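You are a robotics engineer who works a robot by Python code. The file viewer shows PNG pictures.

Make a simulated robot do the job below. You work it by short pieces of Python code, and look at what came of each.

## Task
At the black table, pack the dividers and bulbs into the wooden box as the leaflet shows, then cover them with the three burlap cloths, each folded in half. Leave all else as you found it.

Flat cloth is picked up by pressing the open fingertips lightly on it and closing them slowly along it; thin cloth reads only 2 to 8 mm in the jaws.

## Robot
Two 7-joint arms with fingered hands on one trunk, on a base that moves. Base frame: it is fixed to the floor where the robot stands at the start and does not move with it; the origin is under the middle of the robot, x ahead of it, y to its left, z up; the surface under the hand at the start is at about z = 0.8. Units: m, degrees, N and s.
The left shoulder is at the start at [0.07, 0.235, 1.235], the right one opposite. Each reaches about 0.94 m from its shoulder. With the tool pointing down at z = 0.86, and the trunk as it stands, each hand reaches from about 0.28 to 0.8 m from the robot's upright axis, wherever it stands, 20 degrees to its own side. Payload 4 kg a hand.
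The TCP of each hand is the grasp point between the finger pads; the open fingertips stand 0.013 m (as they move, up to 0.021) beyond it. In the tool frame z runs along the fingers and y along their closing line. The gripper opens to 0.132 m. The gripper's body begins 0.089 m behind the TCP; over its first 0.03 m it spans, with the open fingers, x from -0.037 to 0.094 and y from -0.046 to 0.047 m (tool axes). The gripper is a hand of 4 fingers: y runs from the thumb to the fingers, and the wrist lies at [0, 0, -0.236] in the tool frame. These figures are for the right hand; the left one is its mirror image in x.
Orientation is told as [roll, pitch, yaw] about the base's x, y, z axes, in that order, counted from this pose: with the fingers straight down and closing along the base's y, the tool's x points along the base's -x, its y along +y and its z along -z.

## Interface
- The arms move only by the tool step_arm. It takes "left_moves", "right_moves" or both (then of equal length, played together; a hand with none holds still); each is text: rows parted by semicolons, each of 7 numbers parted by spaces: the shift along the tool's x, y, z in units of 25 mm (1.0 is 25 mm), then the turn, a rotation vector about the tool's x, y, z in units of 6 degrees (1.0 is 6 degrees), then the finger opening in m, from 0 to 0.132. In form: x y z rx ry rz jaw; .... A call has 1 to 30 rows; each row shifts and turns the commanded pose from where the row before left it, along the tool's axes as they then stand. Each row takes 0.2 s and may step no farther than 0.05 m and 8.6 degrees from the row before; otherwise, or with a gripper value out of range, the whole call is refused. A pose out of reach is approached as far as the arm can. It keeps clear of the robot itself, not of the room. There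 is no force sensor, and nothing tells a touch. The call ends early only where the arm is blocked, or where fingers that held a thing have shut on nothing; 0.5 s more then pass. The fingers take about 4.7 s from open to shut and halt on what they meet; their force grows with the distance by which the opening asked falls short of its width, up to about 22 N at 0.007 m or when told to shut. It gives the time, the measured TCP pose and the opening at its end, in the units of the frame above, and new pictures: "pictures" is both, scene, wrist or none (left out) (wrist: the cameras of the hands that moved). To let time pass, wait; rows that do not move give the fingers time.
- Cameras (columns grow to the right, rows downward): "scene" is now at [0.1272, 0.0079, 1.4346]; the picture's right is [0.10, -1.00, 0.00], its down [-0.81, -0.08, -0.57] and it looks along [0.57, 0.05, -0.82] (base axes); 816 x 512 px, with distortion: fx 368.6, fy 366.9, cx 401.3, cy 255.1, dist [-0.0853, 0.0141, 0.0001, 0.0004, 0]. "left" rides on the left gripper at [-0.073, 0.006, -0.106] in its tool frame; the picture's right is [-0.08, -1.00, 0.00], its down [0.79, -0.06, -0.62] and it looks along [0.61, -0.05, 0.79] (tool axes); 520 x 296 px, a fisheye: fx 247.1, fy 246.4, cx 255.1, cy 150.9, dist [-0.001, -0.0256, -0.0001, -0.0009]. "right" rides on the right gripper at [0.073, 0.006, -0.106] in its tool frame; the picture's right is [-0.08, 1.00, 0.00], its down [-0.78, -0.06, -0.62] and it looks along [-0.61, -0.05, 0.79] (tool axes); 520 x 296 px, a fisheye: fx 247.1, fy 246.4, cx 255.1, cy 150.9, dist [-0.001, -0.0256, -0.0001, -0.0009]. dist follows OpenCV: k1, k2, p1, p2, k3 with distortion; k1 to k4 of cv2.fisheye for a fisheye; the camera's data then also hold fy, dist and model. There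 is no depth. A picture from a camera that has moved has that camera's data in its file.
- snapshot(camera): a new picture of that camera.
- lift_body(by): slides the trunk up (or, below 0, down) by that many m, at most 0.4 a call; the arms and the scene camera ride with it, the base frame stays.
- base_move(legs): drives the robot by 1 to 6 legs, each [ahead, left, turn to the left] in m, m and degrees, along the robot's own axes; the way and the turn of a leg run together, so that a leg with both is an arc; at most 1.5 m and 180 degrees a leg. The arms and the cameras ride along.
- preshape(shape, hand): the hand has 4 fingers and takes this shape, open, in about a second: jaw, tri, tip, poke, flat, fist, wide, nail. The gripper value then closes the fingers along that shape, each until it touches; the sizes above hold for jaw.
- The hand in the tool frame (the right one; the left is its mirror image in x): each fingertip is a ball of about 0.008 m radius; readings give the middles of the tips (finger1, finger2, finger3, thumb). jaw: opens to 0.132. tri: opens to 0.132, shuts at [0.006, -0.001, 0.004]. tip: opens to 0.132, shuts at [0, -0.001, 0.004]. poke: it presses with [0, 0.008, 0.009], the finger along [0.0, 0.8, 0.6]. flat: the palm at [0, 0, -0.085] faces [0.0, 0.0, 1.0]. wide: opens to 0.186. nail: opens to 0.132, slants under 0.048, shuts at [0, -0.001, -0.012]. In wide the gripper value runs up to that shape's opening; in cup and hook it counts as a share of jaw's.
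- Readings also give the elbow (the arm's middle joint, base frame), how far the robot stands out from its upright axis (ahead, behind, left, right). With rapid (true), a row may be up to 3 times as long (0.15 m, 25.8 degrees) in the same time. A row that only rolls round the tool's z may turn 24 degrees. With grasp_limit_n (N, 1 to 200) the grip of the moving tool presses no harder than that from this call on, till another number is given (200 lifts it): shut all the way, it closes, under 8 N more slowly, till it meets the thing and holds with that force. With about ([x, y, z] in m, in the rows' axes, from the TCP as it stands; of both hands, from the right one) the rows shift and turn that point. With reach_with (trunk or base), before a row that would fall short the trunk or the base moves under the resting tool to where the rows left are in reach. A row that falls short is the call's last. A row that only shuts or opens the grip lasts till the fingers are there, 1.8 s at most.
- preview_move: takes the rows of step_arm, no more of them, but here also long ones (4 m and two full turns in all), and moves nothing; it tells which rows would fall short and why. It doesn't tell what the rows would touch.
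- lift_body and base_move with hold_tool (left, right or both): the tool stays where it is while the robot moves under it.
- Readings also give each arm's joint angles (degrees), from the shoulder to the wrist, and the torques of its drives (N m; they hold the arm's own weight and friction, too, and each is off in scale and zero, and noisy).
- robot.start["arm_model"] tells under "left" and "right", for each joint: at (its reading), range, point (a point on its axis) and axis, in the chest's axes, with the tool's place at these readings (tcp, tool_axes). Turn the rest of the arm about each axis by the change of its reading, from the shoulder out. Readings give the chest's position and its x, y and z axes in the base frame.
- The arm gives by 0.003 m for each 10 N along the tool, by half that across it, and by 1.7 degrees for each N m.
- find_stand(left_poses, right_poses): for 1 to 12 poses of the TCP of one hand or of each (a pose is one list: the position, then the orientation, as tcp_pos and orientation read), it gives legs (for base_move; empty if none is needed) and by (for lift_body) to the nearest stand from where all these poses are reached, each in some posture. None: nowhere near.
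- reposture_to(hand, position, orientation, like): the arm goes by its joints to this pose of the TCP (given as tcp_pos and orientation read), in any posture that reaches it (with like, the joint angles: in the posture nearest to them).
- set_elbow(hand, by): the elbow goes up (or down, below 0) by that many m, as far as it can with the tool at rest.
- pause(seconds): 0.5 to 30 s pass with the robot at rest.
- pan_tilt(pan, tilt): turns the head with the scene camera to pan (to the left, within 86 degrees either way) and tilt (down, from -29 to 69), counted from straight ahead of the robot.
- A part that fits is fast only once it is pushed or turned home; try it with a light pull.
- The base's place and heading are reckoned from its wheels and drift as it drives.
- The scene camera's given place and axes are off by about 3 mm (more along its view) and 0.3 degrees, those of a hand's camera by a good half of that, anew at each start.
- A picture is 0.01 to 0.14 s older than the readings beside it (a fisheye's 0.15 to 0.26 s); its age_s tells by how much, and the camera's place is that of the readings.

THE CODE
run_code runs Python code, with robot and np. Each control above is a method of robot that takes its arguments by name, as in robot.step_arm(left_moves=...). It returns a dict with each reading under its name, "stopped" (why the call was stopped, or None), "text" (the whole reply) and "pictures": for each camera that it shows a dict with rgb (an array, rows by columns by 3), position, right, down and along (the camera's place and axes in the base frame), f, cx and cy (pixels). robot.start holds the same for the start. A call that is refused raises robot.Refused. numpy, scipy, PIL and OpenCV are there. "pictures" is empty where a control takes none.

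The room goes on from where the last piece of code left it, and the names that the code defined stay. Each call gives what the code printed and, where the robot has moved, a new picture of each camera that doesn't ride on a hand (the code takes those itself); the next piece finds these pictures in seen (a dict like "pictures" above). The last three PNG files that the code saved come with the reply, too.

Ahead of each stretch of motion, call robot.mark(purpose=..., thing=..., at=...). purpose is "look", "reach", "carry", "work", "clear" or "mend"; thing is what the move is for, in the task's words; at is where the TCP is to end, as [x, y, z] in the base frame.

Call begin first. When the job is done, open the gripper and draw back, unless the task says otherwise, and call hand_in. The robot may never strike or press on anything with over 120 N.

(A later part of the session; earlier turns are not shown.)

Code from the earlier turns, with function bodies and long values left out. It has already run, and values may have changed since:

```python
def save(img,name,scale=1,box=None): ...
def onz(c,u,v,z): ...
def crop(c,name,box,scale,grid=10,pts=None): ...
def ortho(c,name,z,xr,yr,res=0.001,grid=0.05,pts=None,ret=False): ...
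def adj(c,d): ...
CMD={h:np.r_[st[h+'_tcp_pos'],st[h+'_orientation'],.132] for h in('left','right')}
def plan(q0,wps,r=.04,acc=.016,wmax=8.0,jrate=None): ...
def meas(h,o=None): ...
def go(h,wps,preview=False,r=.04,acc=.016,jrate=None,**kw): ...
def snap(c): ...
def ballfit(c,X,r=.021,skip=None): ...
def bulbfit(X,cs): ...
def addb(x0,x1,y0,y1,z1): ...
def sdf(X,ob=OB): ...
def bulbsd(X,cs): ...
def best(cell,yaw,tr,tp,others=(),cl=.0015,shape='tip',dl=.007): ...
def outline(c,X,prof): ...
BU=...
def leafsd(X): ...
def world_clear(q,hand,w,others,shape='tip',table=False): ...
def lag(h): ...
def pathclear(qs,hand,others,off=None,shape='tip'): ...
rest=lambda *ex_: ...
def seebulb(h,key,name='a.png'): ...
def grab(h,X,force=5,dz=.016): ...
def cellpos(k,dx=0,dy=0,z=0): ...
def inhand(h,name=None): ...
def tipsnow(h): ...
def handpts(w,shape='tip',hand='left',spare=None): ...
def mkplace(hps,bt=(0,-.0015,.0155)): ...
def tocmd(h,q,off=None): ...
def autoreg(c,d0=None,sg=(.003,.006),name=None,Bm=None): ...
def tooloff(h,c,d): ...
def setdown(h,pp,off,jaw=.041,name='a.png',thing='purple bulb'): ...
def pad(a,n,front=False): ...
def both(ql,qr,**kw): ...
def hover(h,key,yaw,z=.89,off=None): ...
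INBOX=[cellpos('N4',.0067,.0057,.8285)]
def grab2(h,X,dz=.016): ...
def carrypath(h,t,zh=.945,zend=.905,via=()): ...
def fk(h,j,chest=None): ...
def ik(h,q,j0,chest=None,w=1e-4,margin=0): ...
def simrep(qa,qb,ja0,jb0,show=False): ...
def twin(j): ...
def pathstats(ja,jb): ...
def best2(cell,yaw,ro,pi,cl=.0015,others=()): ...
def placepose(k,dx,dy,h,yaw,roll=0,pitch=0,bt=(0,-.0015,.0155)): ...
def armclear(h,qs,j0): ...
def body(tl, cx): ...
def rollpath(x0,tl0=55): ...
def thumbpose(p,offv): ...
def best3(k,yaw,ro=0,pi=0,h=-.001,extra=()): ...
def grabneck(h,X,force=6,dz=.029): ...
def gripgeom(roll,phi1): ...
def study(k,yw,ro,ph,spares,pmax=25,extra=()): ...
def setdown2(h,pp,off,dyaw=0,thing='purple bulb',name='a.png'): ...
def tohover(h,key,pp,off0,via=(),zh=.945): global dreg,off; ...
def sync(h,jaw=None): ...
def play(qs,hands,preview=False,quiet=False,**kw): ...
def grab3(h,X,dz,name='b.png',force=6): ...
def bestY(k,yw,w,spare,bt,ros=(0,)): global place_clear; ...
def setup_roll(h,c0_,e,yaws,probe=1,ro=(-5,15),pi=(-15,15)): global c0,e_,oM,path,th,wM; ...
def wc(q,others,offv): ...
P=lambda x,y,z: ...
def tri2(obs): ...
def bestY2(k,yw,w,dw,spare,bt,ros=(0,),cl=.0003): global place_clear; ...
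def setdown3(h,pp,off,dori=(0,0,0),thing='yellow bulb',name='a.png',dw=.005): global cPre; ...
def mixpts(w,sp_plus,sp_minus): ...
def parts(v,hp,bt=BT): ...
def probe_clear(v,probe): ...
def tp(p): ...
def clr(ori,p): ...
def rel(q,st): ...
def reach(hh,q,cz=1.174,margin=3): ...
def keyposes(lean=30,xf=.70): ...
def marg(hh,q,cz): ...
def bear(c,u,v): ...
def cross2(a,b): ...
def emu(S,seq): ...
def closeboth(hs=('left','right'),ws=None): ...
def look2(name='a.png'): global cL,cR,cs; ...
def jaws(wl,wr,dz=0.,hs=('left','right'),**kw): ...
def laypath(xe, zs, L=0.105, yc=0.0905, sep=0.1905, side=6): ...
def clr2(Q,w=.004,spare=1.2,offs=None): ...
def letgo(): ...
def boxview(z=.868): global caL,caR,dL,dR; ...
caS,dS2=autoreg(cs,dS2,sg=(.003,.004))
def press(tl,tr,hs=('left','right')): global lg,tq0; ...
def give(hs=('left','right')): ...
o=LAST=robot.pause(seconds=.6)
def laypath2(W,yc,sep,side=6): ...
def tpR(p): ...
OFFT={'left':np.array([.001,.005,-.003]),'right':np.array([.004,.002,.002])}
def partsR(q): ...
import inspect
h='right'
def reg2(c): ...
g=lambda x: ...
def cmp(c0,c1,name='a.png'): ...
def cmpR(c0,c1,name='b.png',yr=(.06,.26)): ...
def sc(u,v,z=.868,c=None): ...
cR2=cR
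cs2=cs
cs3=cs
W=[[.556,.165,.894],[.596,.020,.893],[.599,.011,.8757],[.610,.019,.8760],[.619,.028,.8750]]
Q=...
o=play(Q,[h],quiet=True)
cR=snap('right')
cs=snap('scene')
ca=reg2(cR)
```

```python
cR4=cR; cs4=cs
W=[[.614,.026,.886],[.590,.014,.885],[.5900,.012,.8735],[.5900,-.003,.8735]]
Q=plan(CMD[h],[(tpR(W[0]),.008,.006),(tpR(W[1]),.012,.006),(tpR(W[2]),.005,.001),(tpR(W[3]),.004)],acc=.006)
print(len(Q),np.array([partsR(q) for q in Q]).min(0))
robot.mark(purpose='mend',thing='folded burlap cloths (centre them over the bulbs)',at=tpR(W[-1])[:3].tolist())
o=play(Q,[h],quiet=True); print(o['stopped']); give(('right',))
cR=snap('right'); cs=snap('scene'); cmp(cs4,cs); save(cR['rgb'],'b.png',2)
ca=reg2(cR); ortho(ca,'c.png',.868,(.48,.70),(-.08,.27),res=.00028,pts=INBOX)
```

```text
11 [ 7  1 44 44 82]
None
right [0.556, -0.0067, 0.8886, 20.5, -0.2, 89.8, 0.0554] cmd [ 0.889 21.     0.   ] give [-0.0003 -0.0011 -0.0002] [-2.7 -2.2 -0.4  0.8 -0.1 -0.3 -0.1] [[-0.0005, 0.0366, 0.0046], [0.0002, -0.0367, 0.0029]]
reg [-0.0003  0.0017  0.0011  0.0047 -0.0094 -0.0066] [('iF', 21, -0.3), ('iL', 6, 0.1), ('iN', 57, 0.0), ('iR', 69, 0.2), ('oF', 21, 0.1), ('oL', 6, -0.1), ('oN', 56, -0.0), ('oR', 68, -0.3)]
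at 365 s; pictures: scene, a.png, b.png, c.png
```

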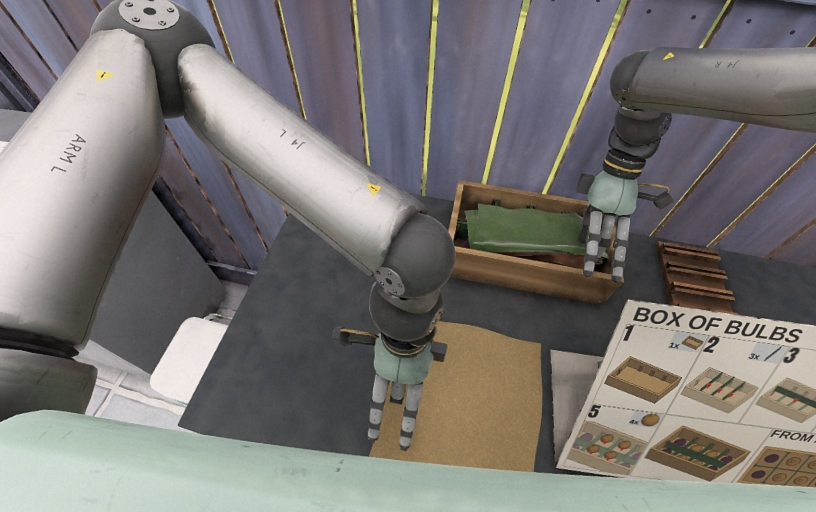

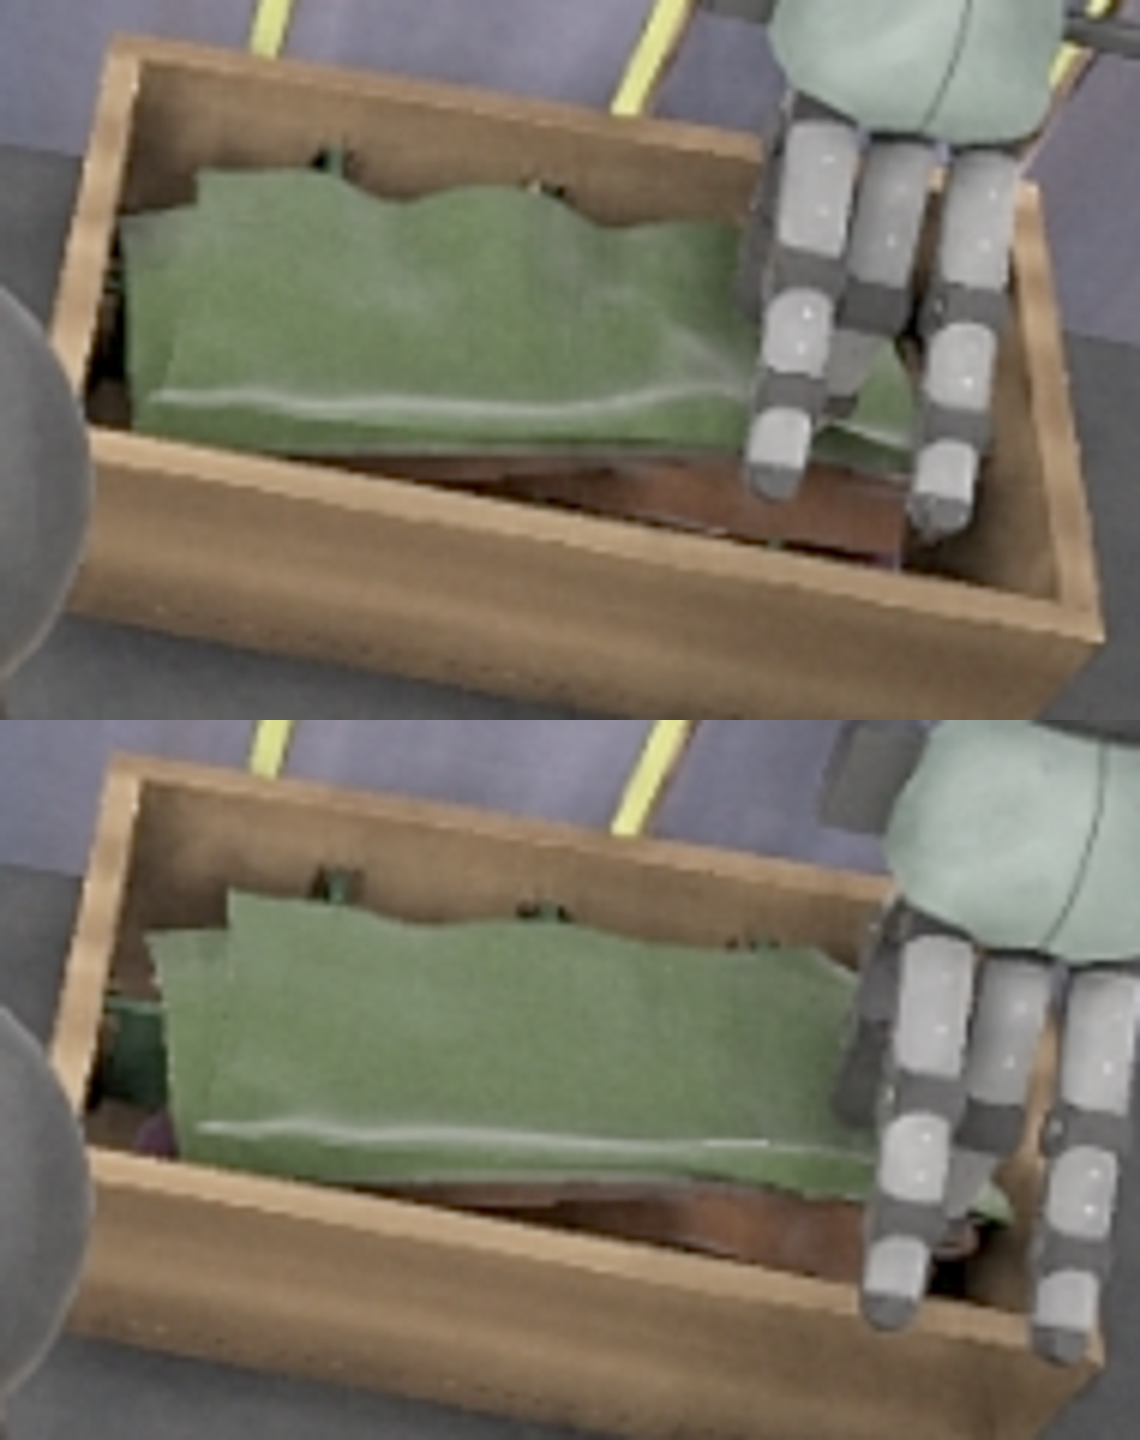

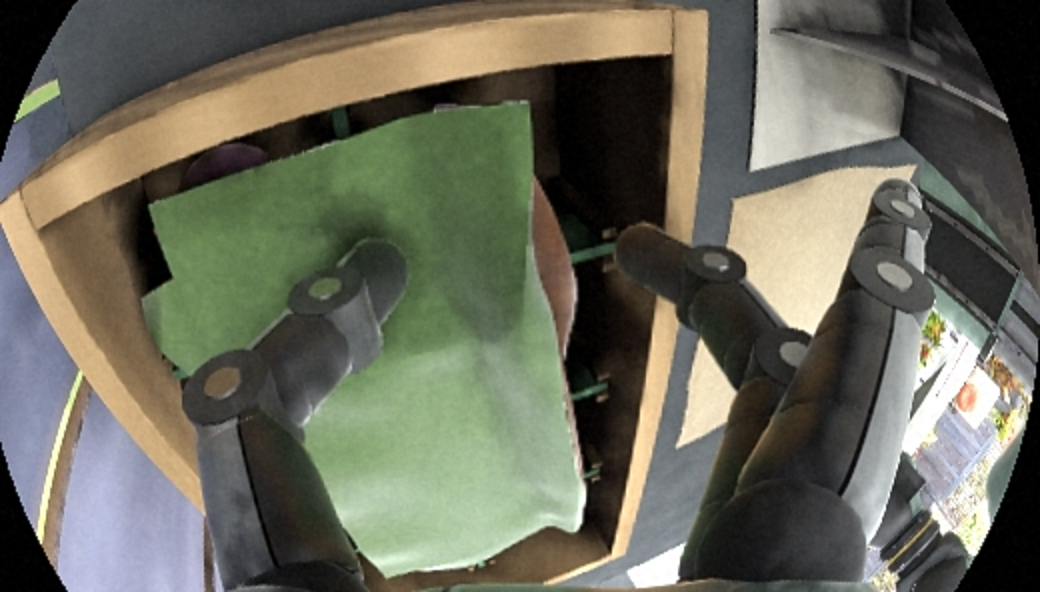

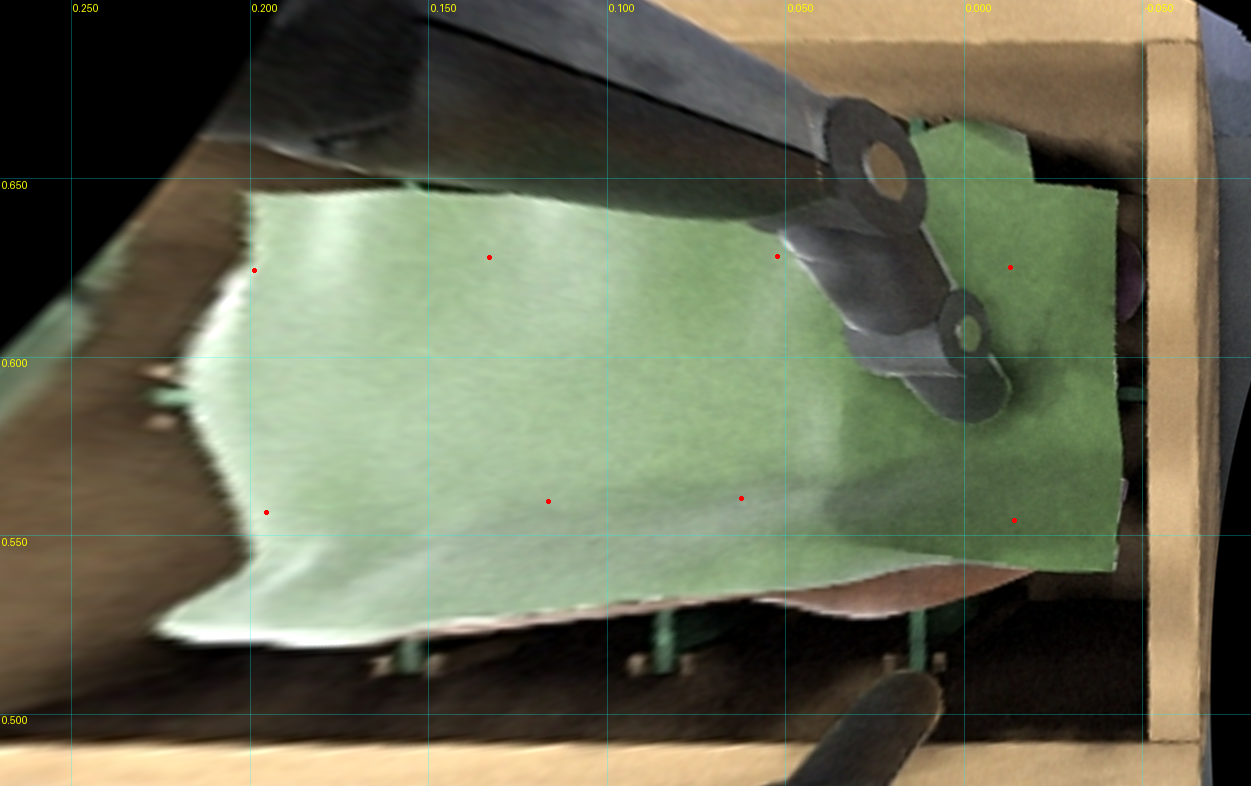

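```python
cR5=cR; cs5=cs
W=[[.590,.002,.890],[.596,.142,.890],[.5935,.1515,.8768],[.570,.161,.8768]]
Q=plan(CMD[h],[(tpR(W[0]),.012,.010),(tpR(W[1]),.03,.012),(tpR(W[2]),.005,.001),(tpR(W[3]),.005)],acc=.008)
print(len(Q),np.array([partsR(q) for q in Q]).min(0))
robot.mark(purpose='mend',thing='green burlap cloth (square the top layer)',at=tpR(W[-1])[:3].tolist())
o=play(Q,[h],quiet=True); print(o['stopped']); give(('right',))
cR=snap('right'); cs=snap('scene'); cmp(cs5,cs)
ca=reg2(cR); ortho(ca,'c.png',.868,(.48,.70),(-.0,.27),res=.00028,pts=INBOX)
```

```text
16 [ 4  4 52 52 86]
None
right [0.5362, 0.158, 0.8913, 20.6, -0.1, 89.8, 0.0563] cmd [ 0.8923 21.      0.    ] give [-0.0001 -0.0004 -0.0008] [ 0.2  0.5  1.1  1.1 -0.  -0.2  0.1] [[-0.0005, 0.0366, 0.0046], [0.0006, -0.0377, 0.0027]]
reg [ 0.0005  0.0029  0.0013  0.0041 -0.0097 -0.0058] [('iF', 24, -0.1), ('iL', 42, 0.0), ('iN', 21, 0.2), ('oF', 24, 0.1), ('oL', 42, -0.0), ('oN', 21, -0.2)]
at 369 s; pictures: scene, a.png, c.png
```

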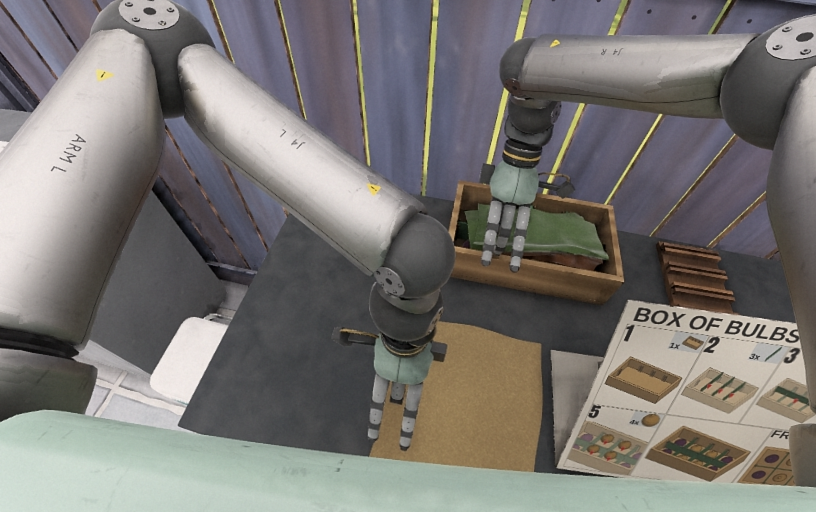

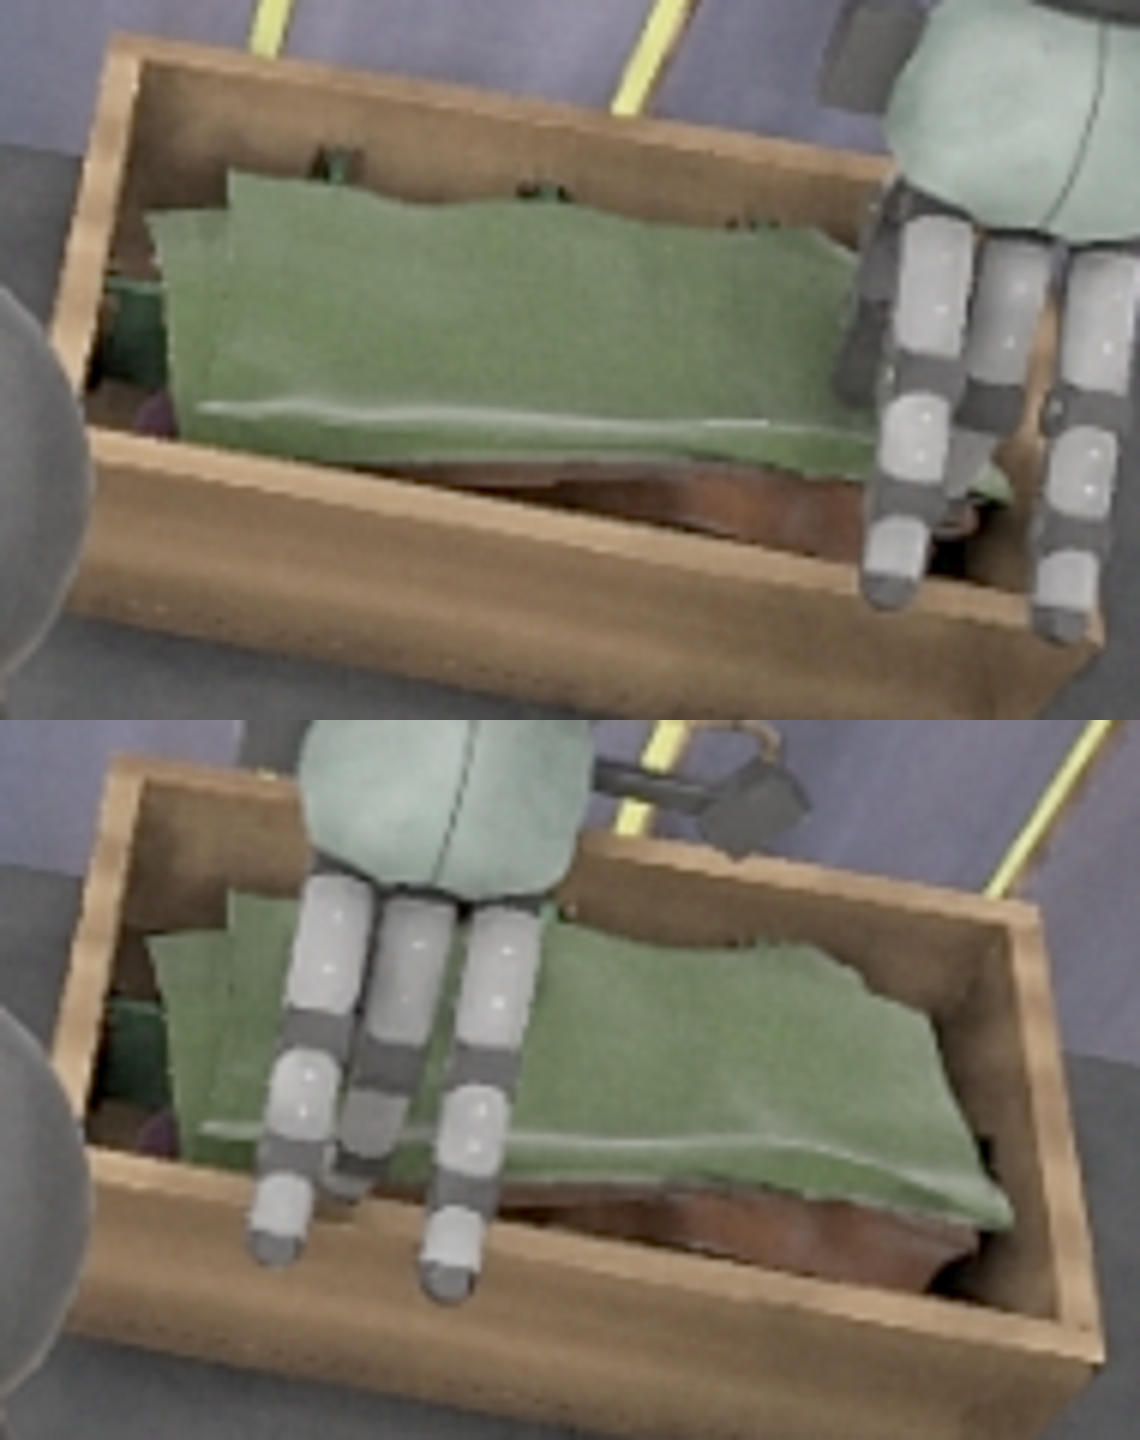

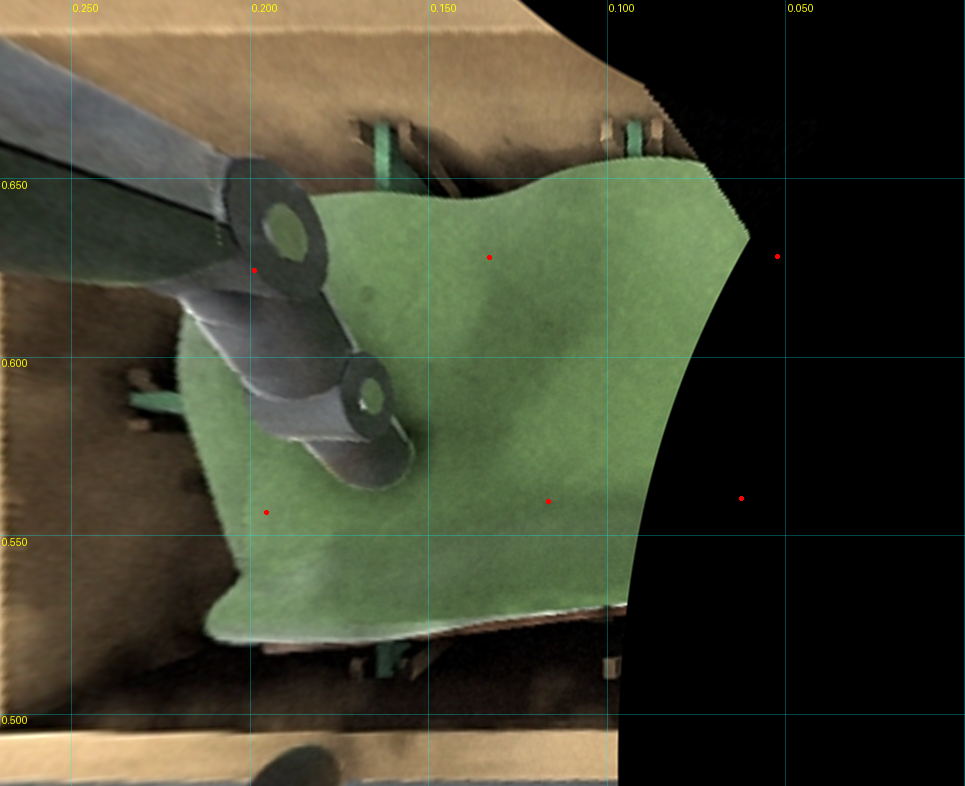

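```python
cR6=cR; cs6=cs
W=[[.5695,.1635,.8750],[.560,.1675,.8750]]
Q=plan(CMD[h],[(tpR(W[0]),.003,.001),(tpR(W[1]),.004)],acc=.004)
print(len(Q),np.array([partsR(q) for q in Q]).min(0))
robot.mark(purpose='mend',thing='green burlap cloth (square the top layer)',at=tpR(W[-1])[:3].tolist())
o=play(Q,[h],quiet=True); print(o['stopped']); give(('right',))
cR=snap('right'); cs=snap('scene'); cmp(cs6,cs); cmpR(cR6,cR)
```

```text
5 [ 2  2 61 61 89]
None
right [0.5263, 0.1642, 0.8897, 20.6, -0.1, 89.8, 0.0563] cmd [ 0.8905 21.      0.    ] give [-0.     -0.0007 -0.0006] [-0.1  0.6  1.3  1.3  0.2 -0.   0. ] [[-0.0005, 0.0366, 0.0046], [0.0006, -0.0377, 0.0027]]
reg [ 0.0005  0.0029  0.0013  0.0041 -0.0097 -0.0058] [('iF', 24, -0.1), ('iL', 42, 0.0), ('iN', 21, 0.2), ('oF', 24, 0.1), ('oL', 42, -0.0), ('oN', 21, -0.2)]
reg [ 0.0012  0.0026  0.0013  0.0047 -0.0093 -0.005 ] [('iF', 21, -0.0), ('iL', 27, 0.1), ('iN', 30, -0.0), ('oF', 21, 0.0), ('oL', 27, -0.1), ('oN', 29, 0.0)]
at 370 s; pictures: scene, a.png, b.png
```

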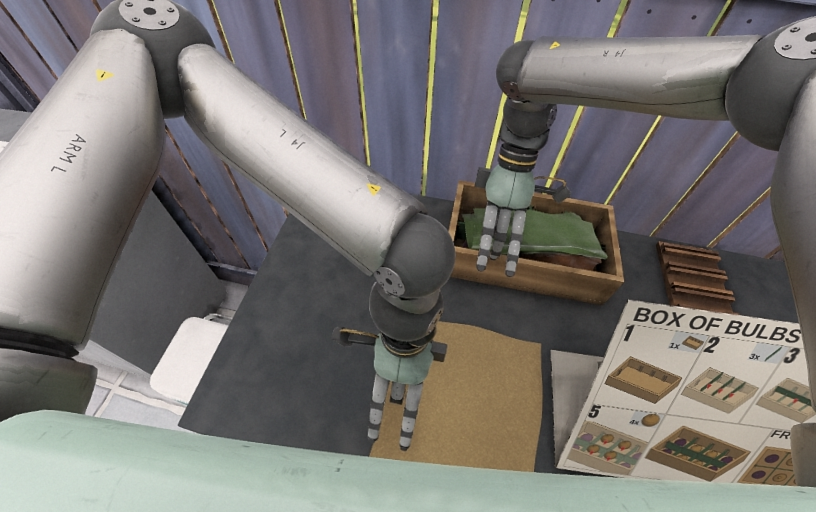

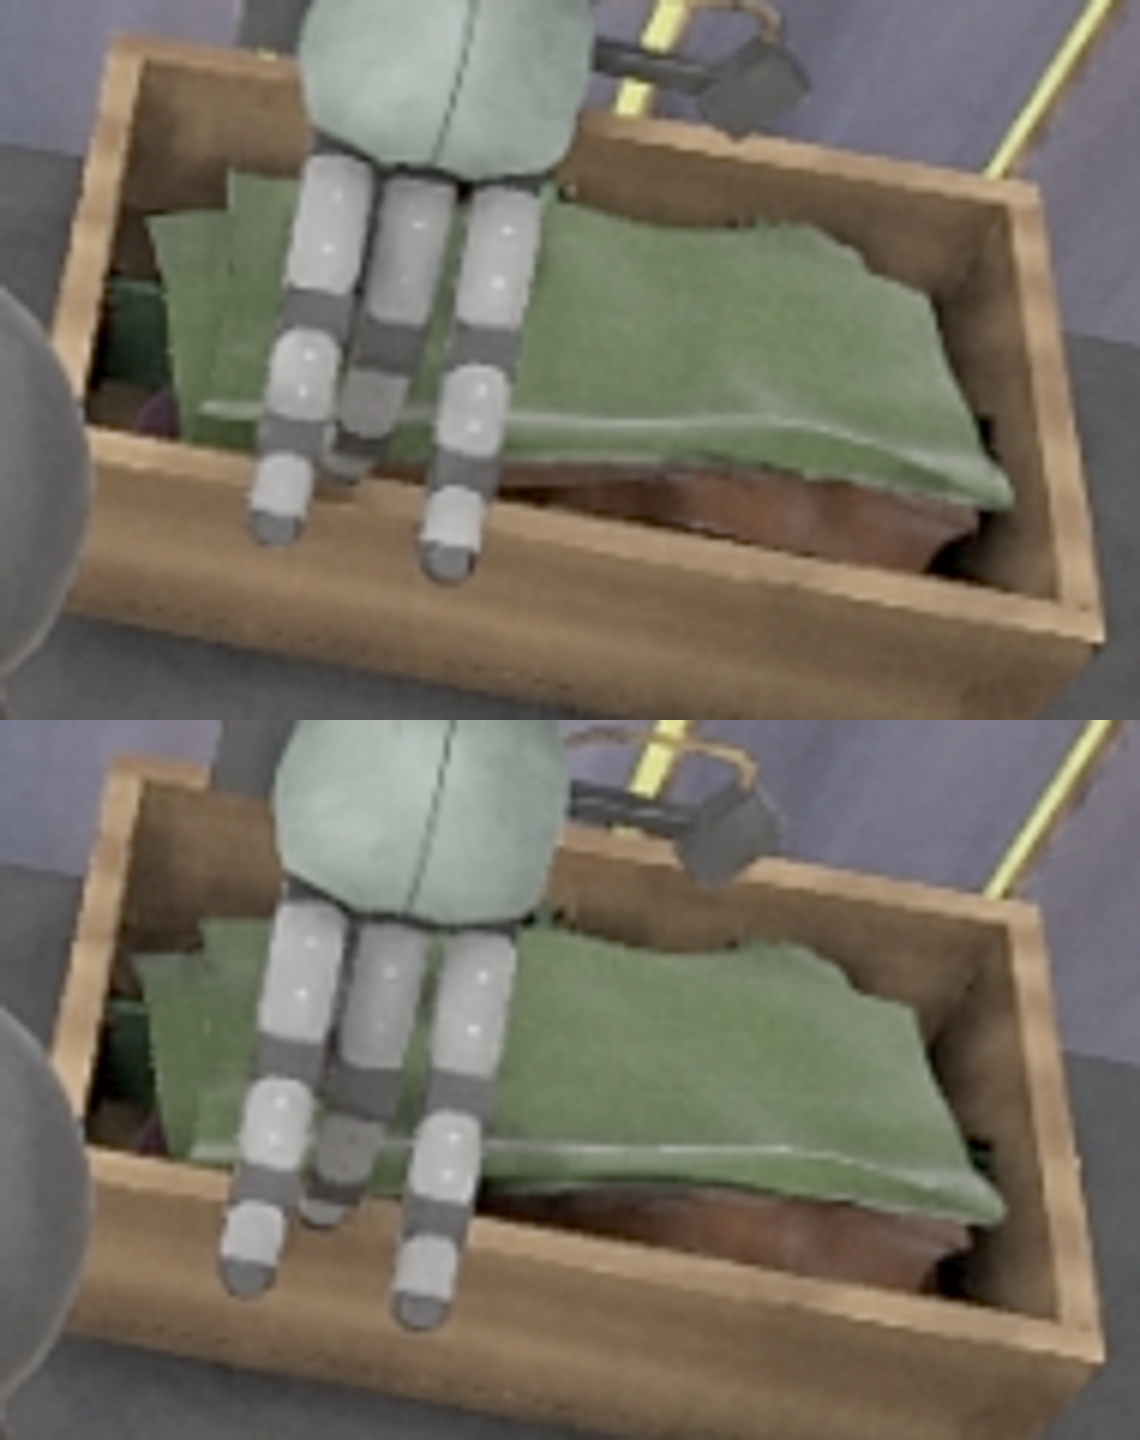

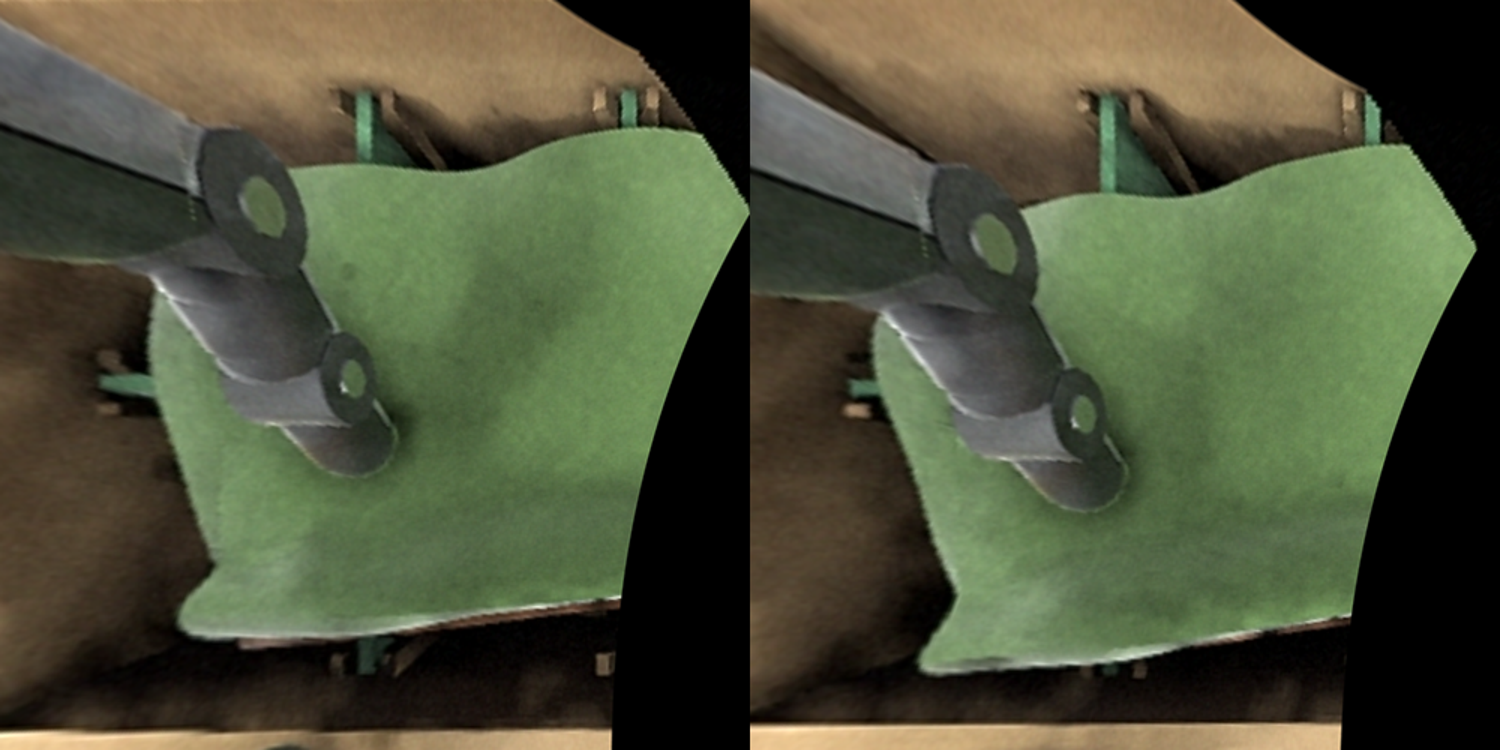

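```python
cL=snap('left')
caL=adj(cL,np.r_[OFFT['left'],0,0,0])
for p in[(84,58),(416,88),(168,249),(329,257)]: print(p,onz(caL,*p,.803).round(4))
ortho(caL,'a.png',.803,(.10,.44),(.0,.36),res=.0004)
ortho(adj(cs,dS2),'b.png',.803,(.10,.56),(-.05,.62),res=.0007)
print(meas('left'),lag('left'),LAST['left_fingertips'])
```

```text
(84, 58) [0.1392 0.3066 0.803 ]
(416, 88) [0.3904 0.3006 0.803 ]
(168, 249) [0.1692 0.0537 0.803 ]
(329, 257) [0.3896 0.0493 0.803 ]
[ 2.674e-01  2.717e-01  8.519e-01 -3.000e-01  1.000e-01  9.010e+01
  3.660e-02] [ 0.0004 -0.0003 -0.0011] [[-0.0226, 0.1031, -0.011], [0.0006, 0.0263, 0.0046], [0.0232, 0.1031, -0.0131], [-0.0006, -0.0277, 0.0035]]
at 370 s; pictures: a.png, b.png
```

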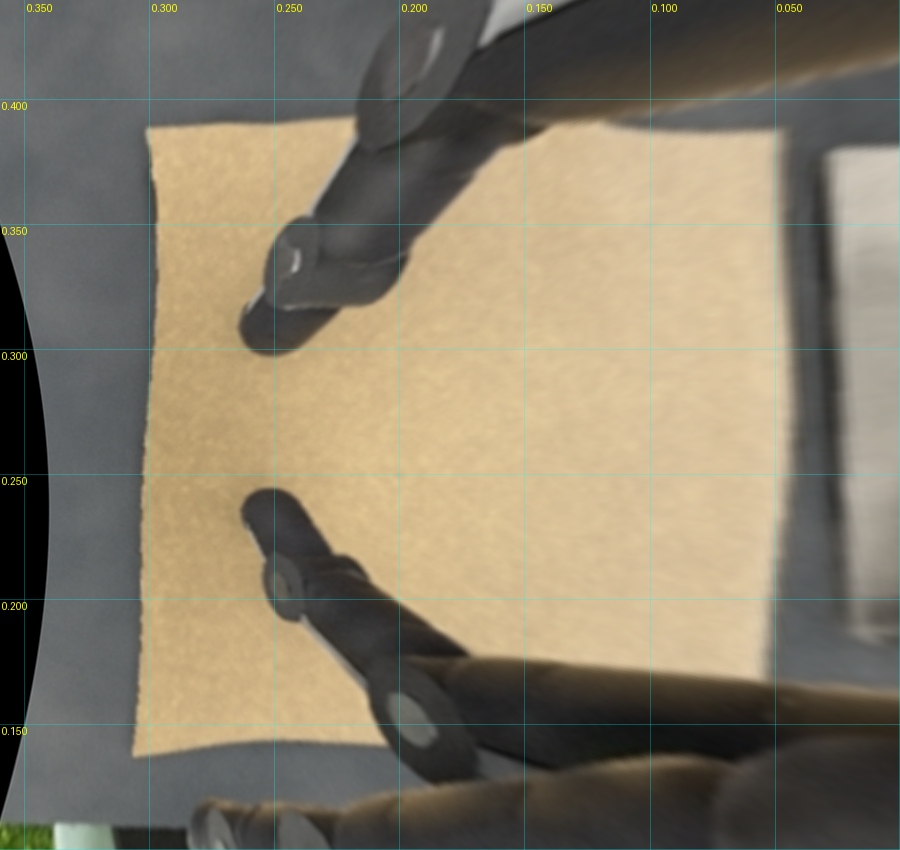

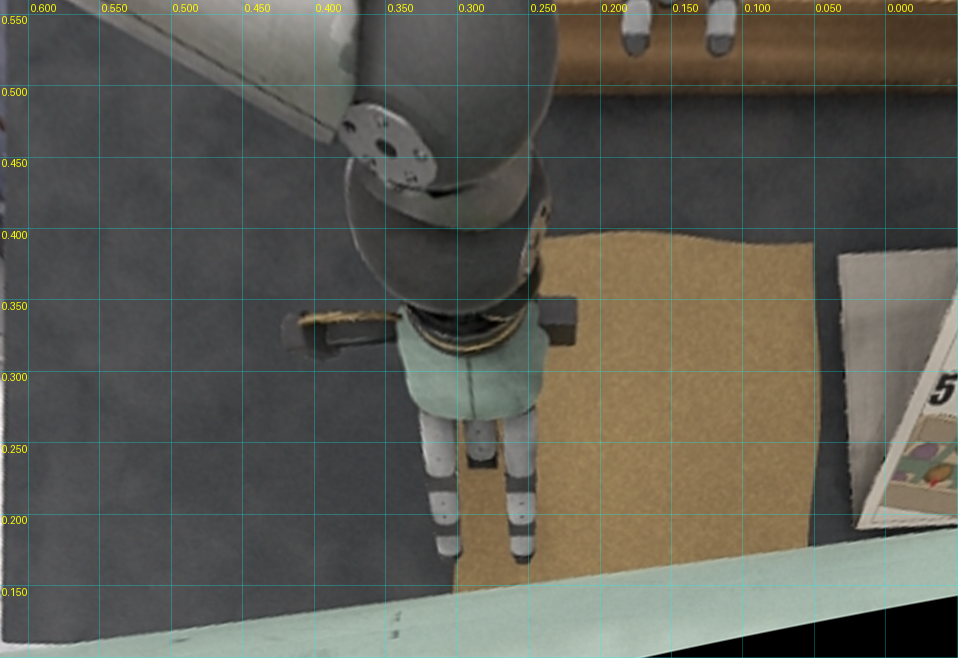

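```python
qR=CMD['right'].copy(); r1=qR.copy(); r1[2]+=.03; r2=np.array([.53,.16,.975,0,0,90,.036])
QR=plan(qR,[(r1,.012,.012),(r2,.025)],acc=.008,jrate=.006)
lg={k:lag(k).copy() for k in CMD}; tq0={k:np.array(LAST[k+'_joint torques']) for k in CMD}
tl=np.array([.267,.272,.8162,.2,0,90,.036]); m=tl.copy(); m[2]+=.012
QL=plan(CMD['left'],[(m,.01,.005),(tl,.006)],acc=.005)
n=max(len(QL),len(QR)); Q=np.c_[pad(QL,n),pad(QR,n)]; print(n,clr2(Q))
robot.mark(purpose='reach',thing='tan burlap cloth',at=tl[:3].tolist())
o=play(Q,['left','right'],quiet=True); print(o['stopped']); give(('left',))
cs7=cs; look2(); cmp(cs7,cs,'b.png')
ca=reg2(cR); ortho(ca,'c.png',.868,(.48,.70),(.05,.27),res=.00028,pts=INBOX)
```

```text
9 [(160, 7), (160, 18), (160, 32), (160, 41), (160, 51), (160, 61), (160, 68), (160, 73), (160, 74)]
None
left [0.2672, 0.2717, 0.8171, 0.1, -0.2, 90.1, 0.0374] cmd [0.8162 0.2    0.    ] give [-0.0002  0.      0.002 ] [-2.1 -0.2 -0.9  0.6 -0.  -0.  -0.1] [[0.0006, 0.0263, 0.0046], [-0.0006, -0.0277, 0.0035]]
reg [ 0.0018  0.0024  0.0017  0.0068 -0.0079 -0.0035] [('iF', 39, -0.0), ('iL', 33, 0.0), ('iN', 21, -0.1), ('oF', 39, 0.0), ('oL', 33, 0.1), ('oN', 21, 0.1)]
at 372 s; pictures: scene, a.png, b.png, c.png
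```

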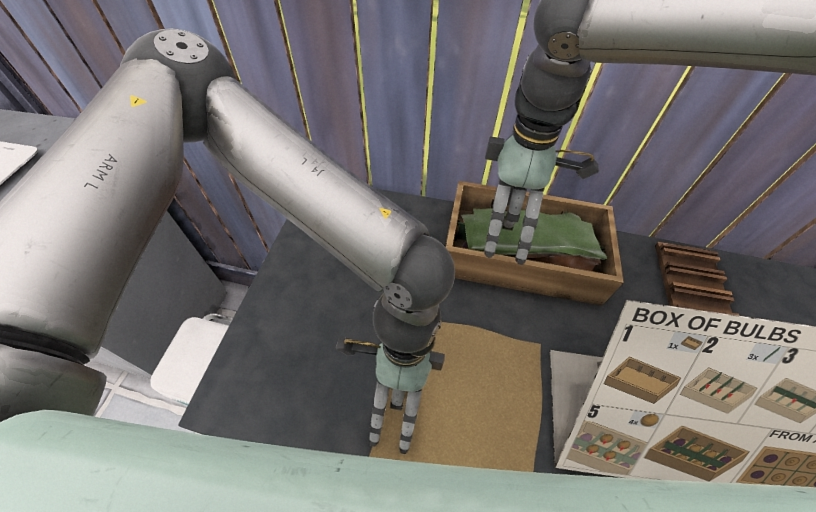

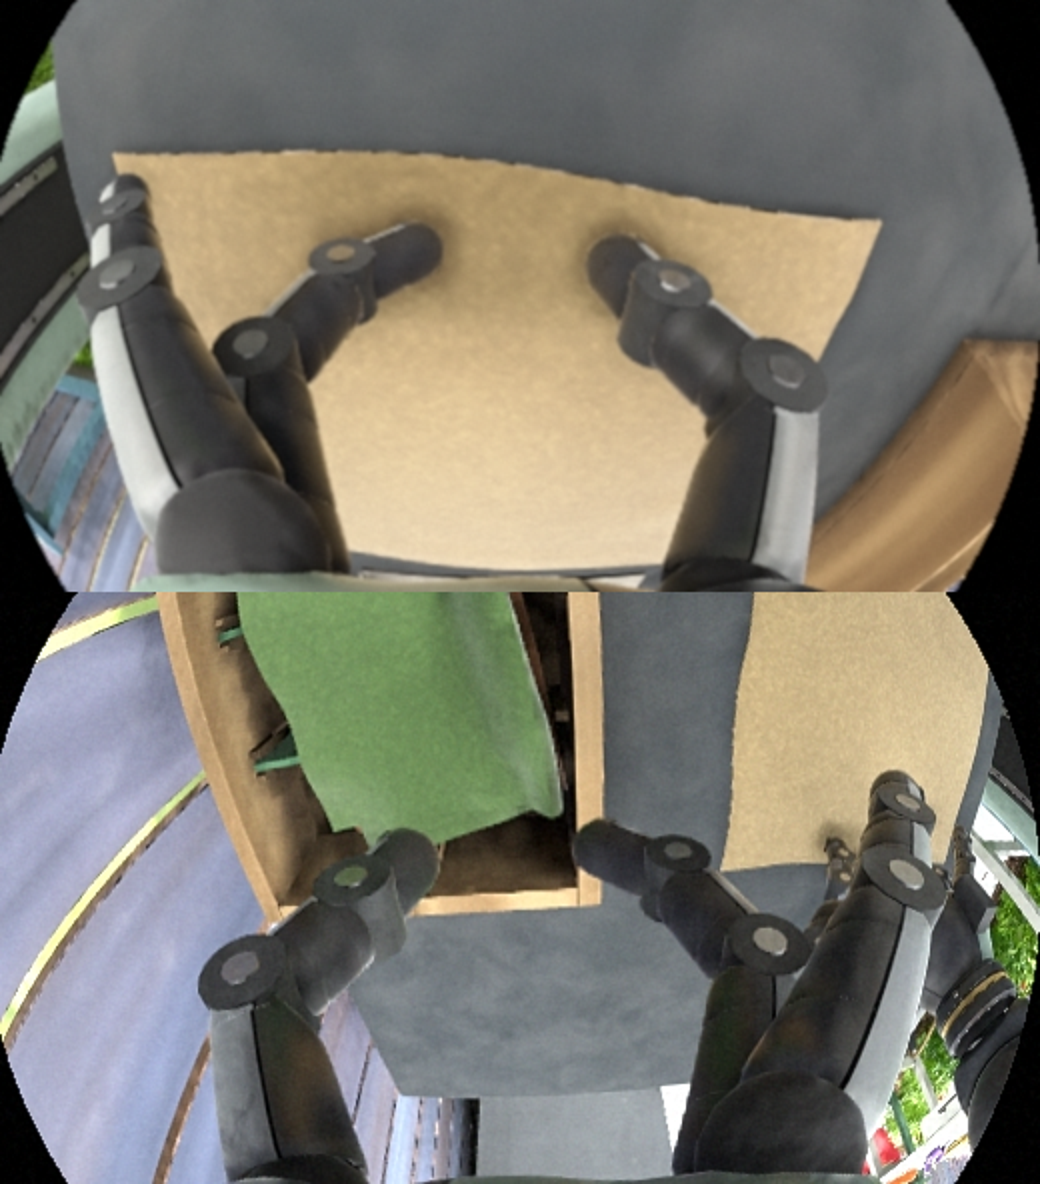

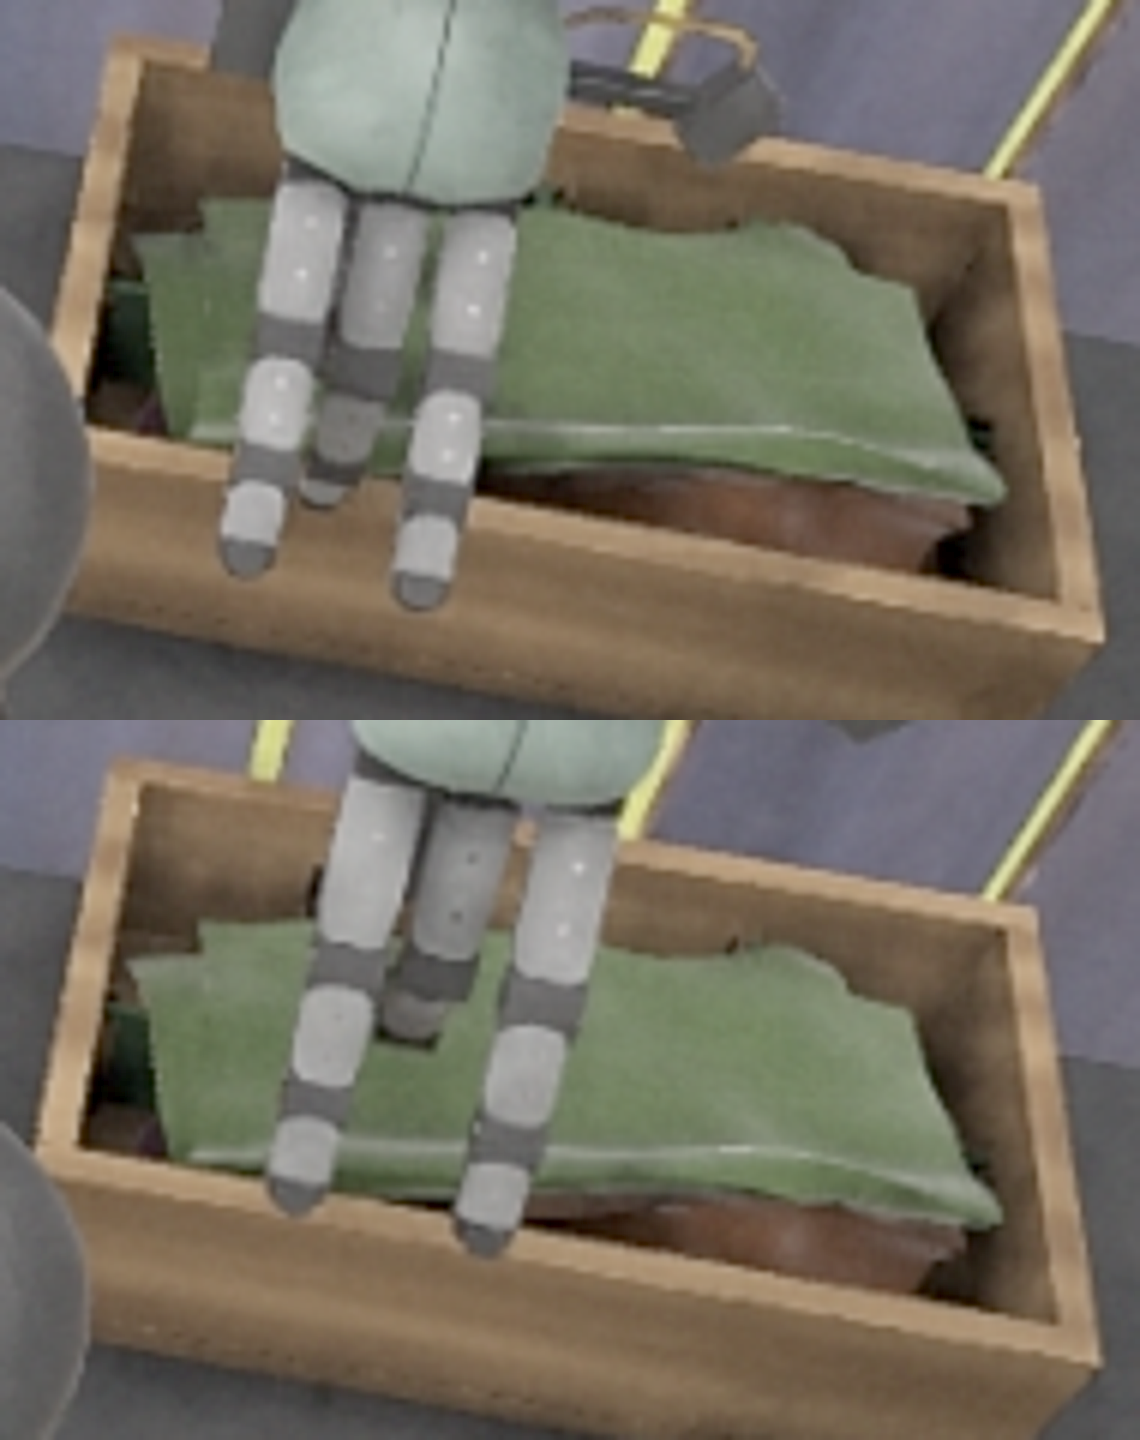

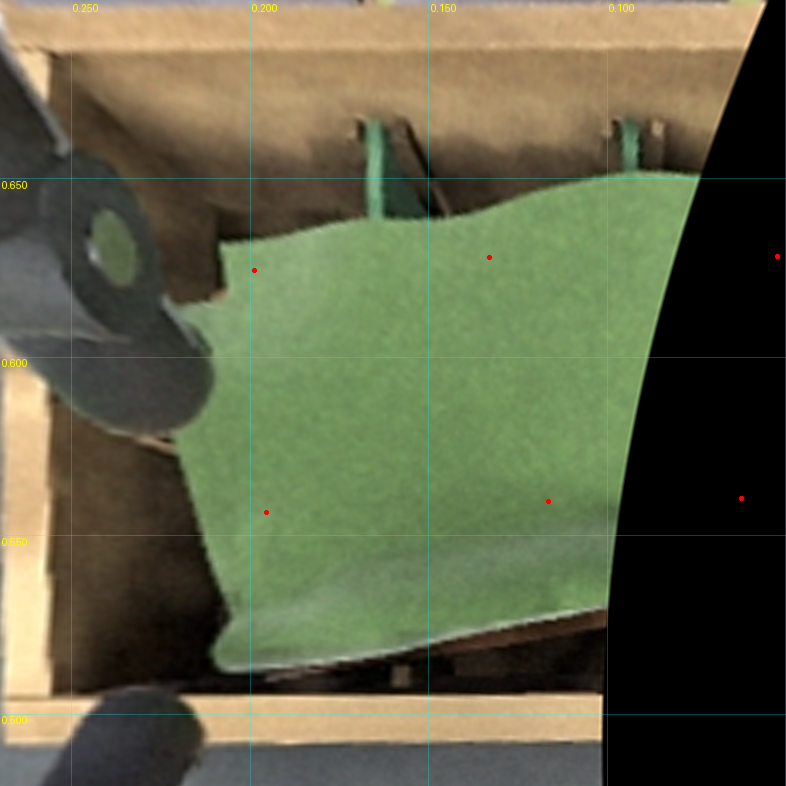

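```python
tl=CMD['left'].copy(); tl[:2]+=[.03,.09]; tl[2]=.8164
QL=plan(CMD['left'],[(tl,.010)],acc=.004)
QR=plan(CMD['right'],[(np.array([.38,.160,.945,0,0,90,.036]),.03,.06),(np.array([.293,.158,.852,0,0,90,.036]),.025)],acc=.008)
n=max(len(QL),len(QR)+1); Q=np.c_[pad(QL,n),pad(np.vstack([CMD['right'],QR]),n,front=True)]; print(len(QL),len(QR),clr2(Q))
print(play(Q,['left','right'],preview=True))
```

```text
12 14 [(160, 74), (159, 74), (158, 71), (158, 71), (158, 63), (159, 61), (160, 65), (162, 45), (164, 32), (167, 28), (169, 28), (170, 28), (170, 27), (170, 27), (170, 27)]
15 rows; every row is in reach
left fingertips at the last pose, as now bent (base frame): [[0.194, 0.385, 0.827], [0.271, 0.362, 0.81], [0.194, 0.339, 0.828], [0.325, 0.362, 0.812]]
right fingertips at the last pose, as now bent (base frame): [[0.192, 0.135, 0.861], [0.269, 0.158, 0.845], [0.196, 0.181, 0.858], [0.322, 0.158, 0.847]]
{'stopped': None, 'text': 'every row is in reach\nleft fingertips at the last pose, as now bent (base frame): [[0.194, 0.385, 0.827], [0.271, 0.362, 0.81], [0.194, 0.339, 0.828], [0.325, 0.362, 0.812]]\nright fingertips at the last pose, as now bent (base frame): [[0.192, 0.135, 0.861], [0.269, 0.158, 0.845], [0.196, 0.181, 0.858], [0.322, 0.158, 0.847]]', 'every row is in reach': '', 'left fingertips at the last pose, as now bent (base frame)': [[0.194, 0.385, 0.827], [0.271, 0.362, 0.81], [0.194, 0.339, 0.828], [0.325, 0.362, 0.812]], 'right fingertips at the last pose, as now bent (base frame)': [[0.192, 0.135, 0.861], [0.269, 0.158, 0.845], [0.196, 0.181, 0.858], [0.322, 0.158, 0.847]], 'pictures': {}}
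at 372 s; pictures: scene
```

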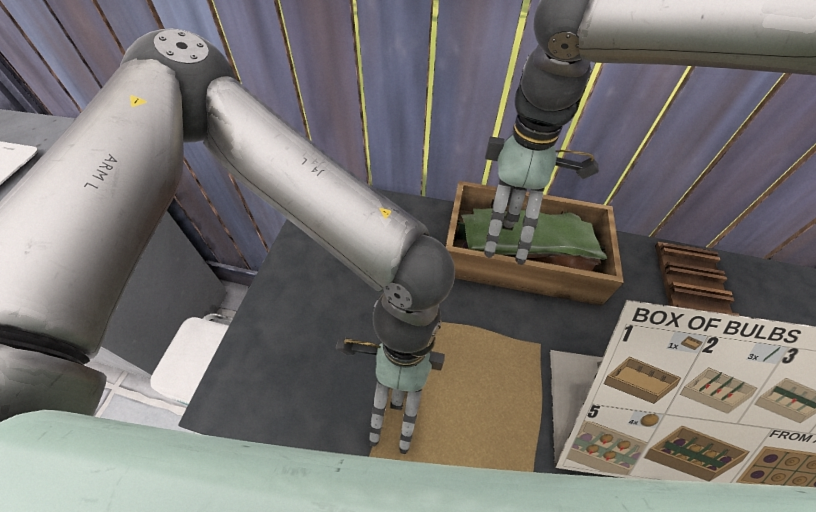

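```python
robot.mark(purpose='work',thing='tan burlap cloth (slide it clear of the leaflet)',at=tl[:3].tolist())
o=play(Q,['left','right'],quiet=True); print(o['stopped']); give(); print(o['right_elbow'] if 'right_elbow' in o else [k for k in o if 'elbow' in k])
look2()
```

```text
None
left [0.2977, 0.3607, 0.8171, 0.0, 0.0, 90.1, 0.0374] cmd [0.8164 0.2    0.    ] give [ 0.0003 -0.001   0.0018] [-0.   0.3 -2.2 -0.1 -1.1 -0.1 -0. ] [[0.0006, 0.0263, 0.0046], [-0.0004, -0.0291, 0.0033]]
right [0.2948, 0.1575, 0.8497, -0.2, -0.1, 89.9, 0.0364] cmd [0.852 0.    0.   ] give [ 0.0007  0.0004 -0.0015] [-8.8 -0.6 -0.1  4.4  0.2 -0.4  0. ] [[0.0, 0.0253, 0.0049], [-0.0004, -0.0284, 0.0032]]
[0.4099, -0.0659, 1.2881]
at 376 s; pictures: scene, a.png
```

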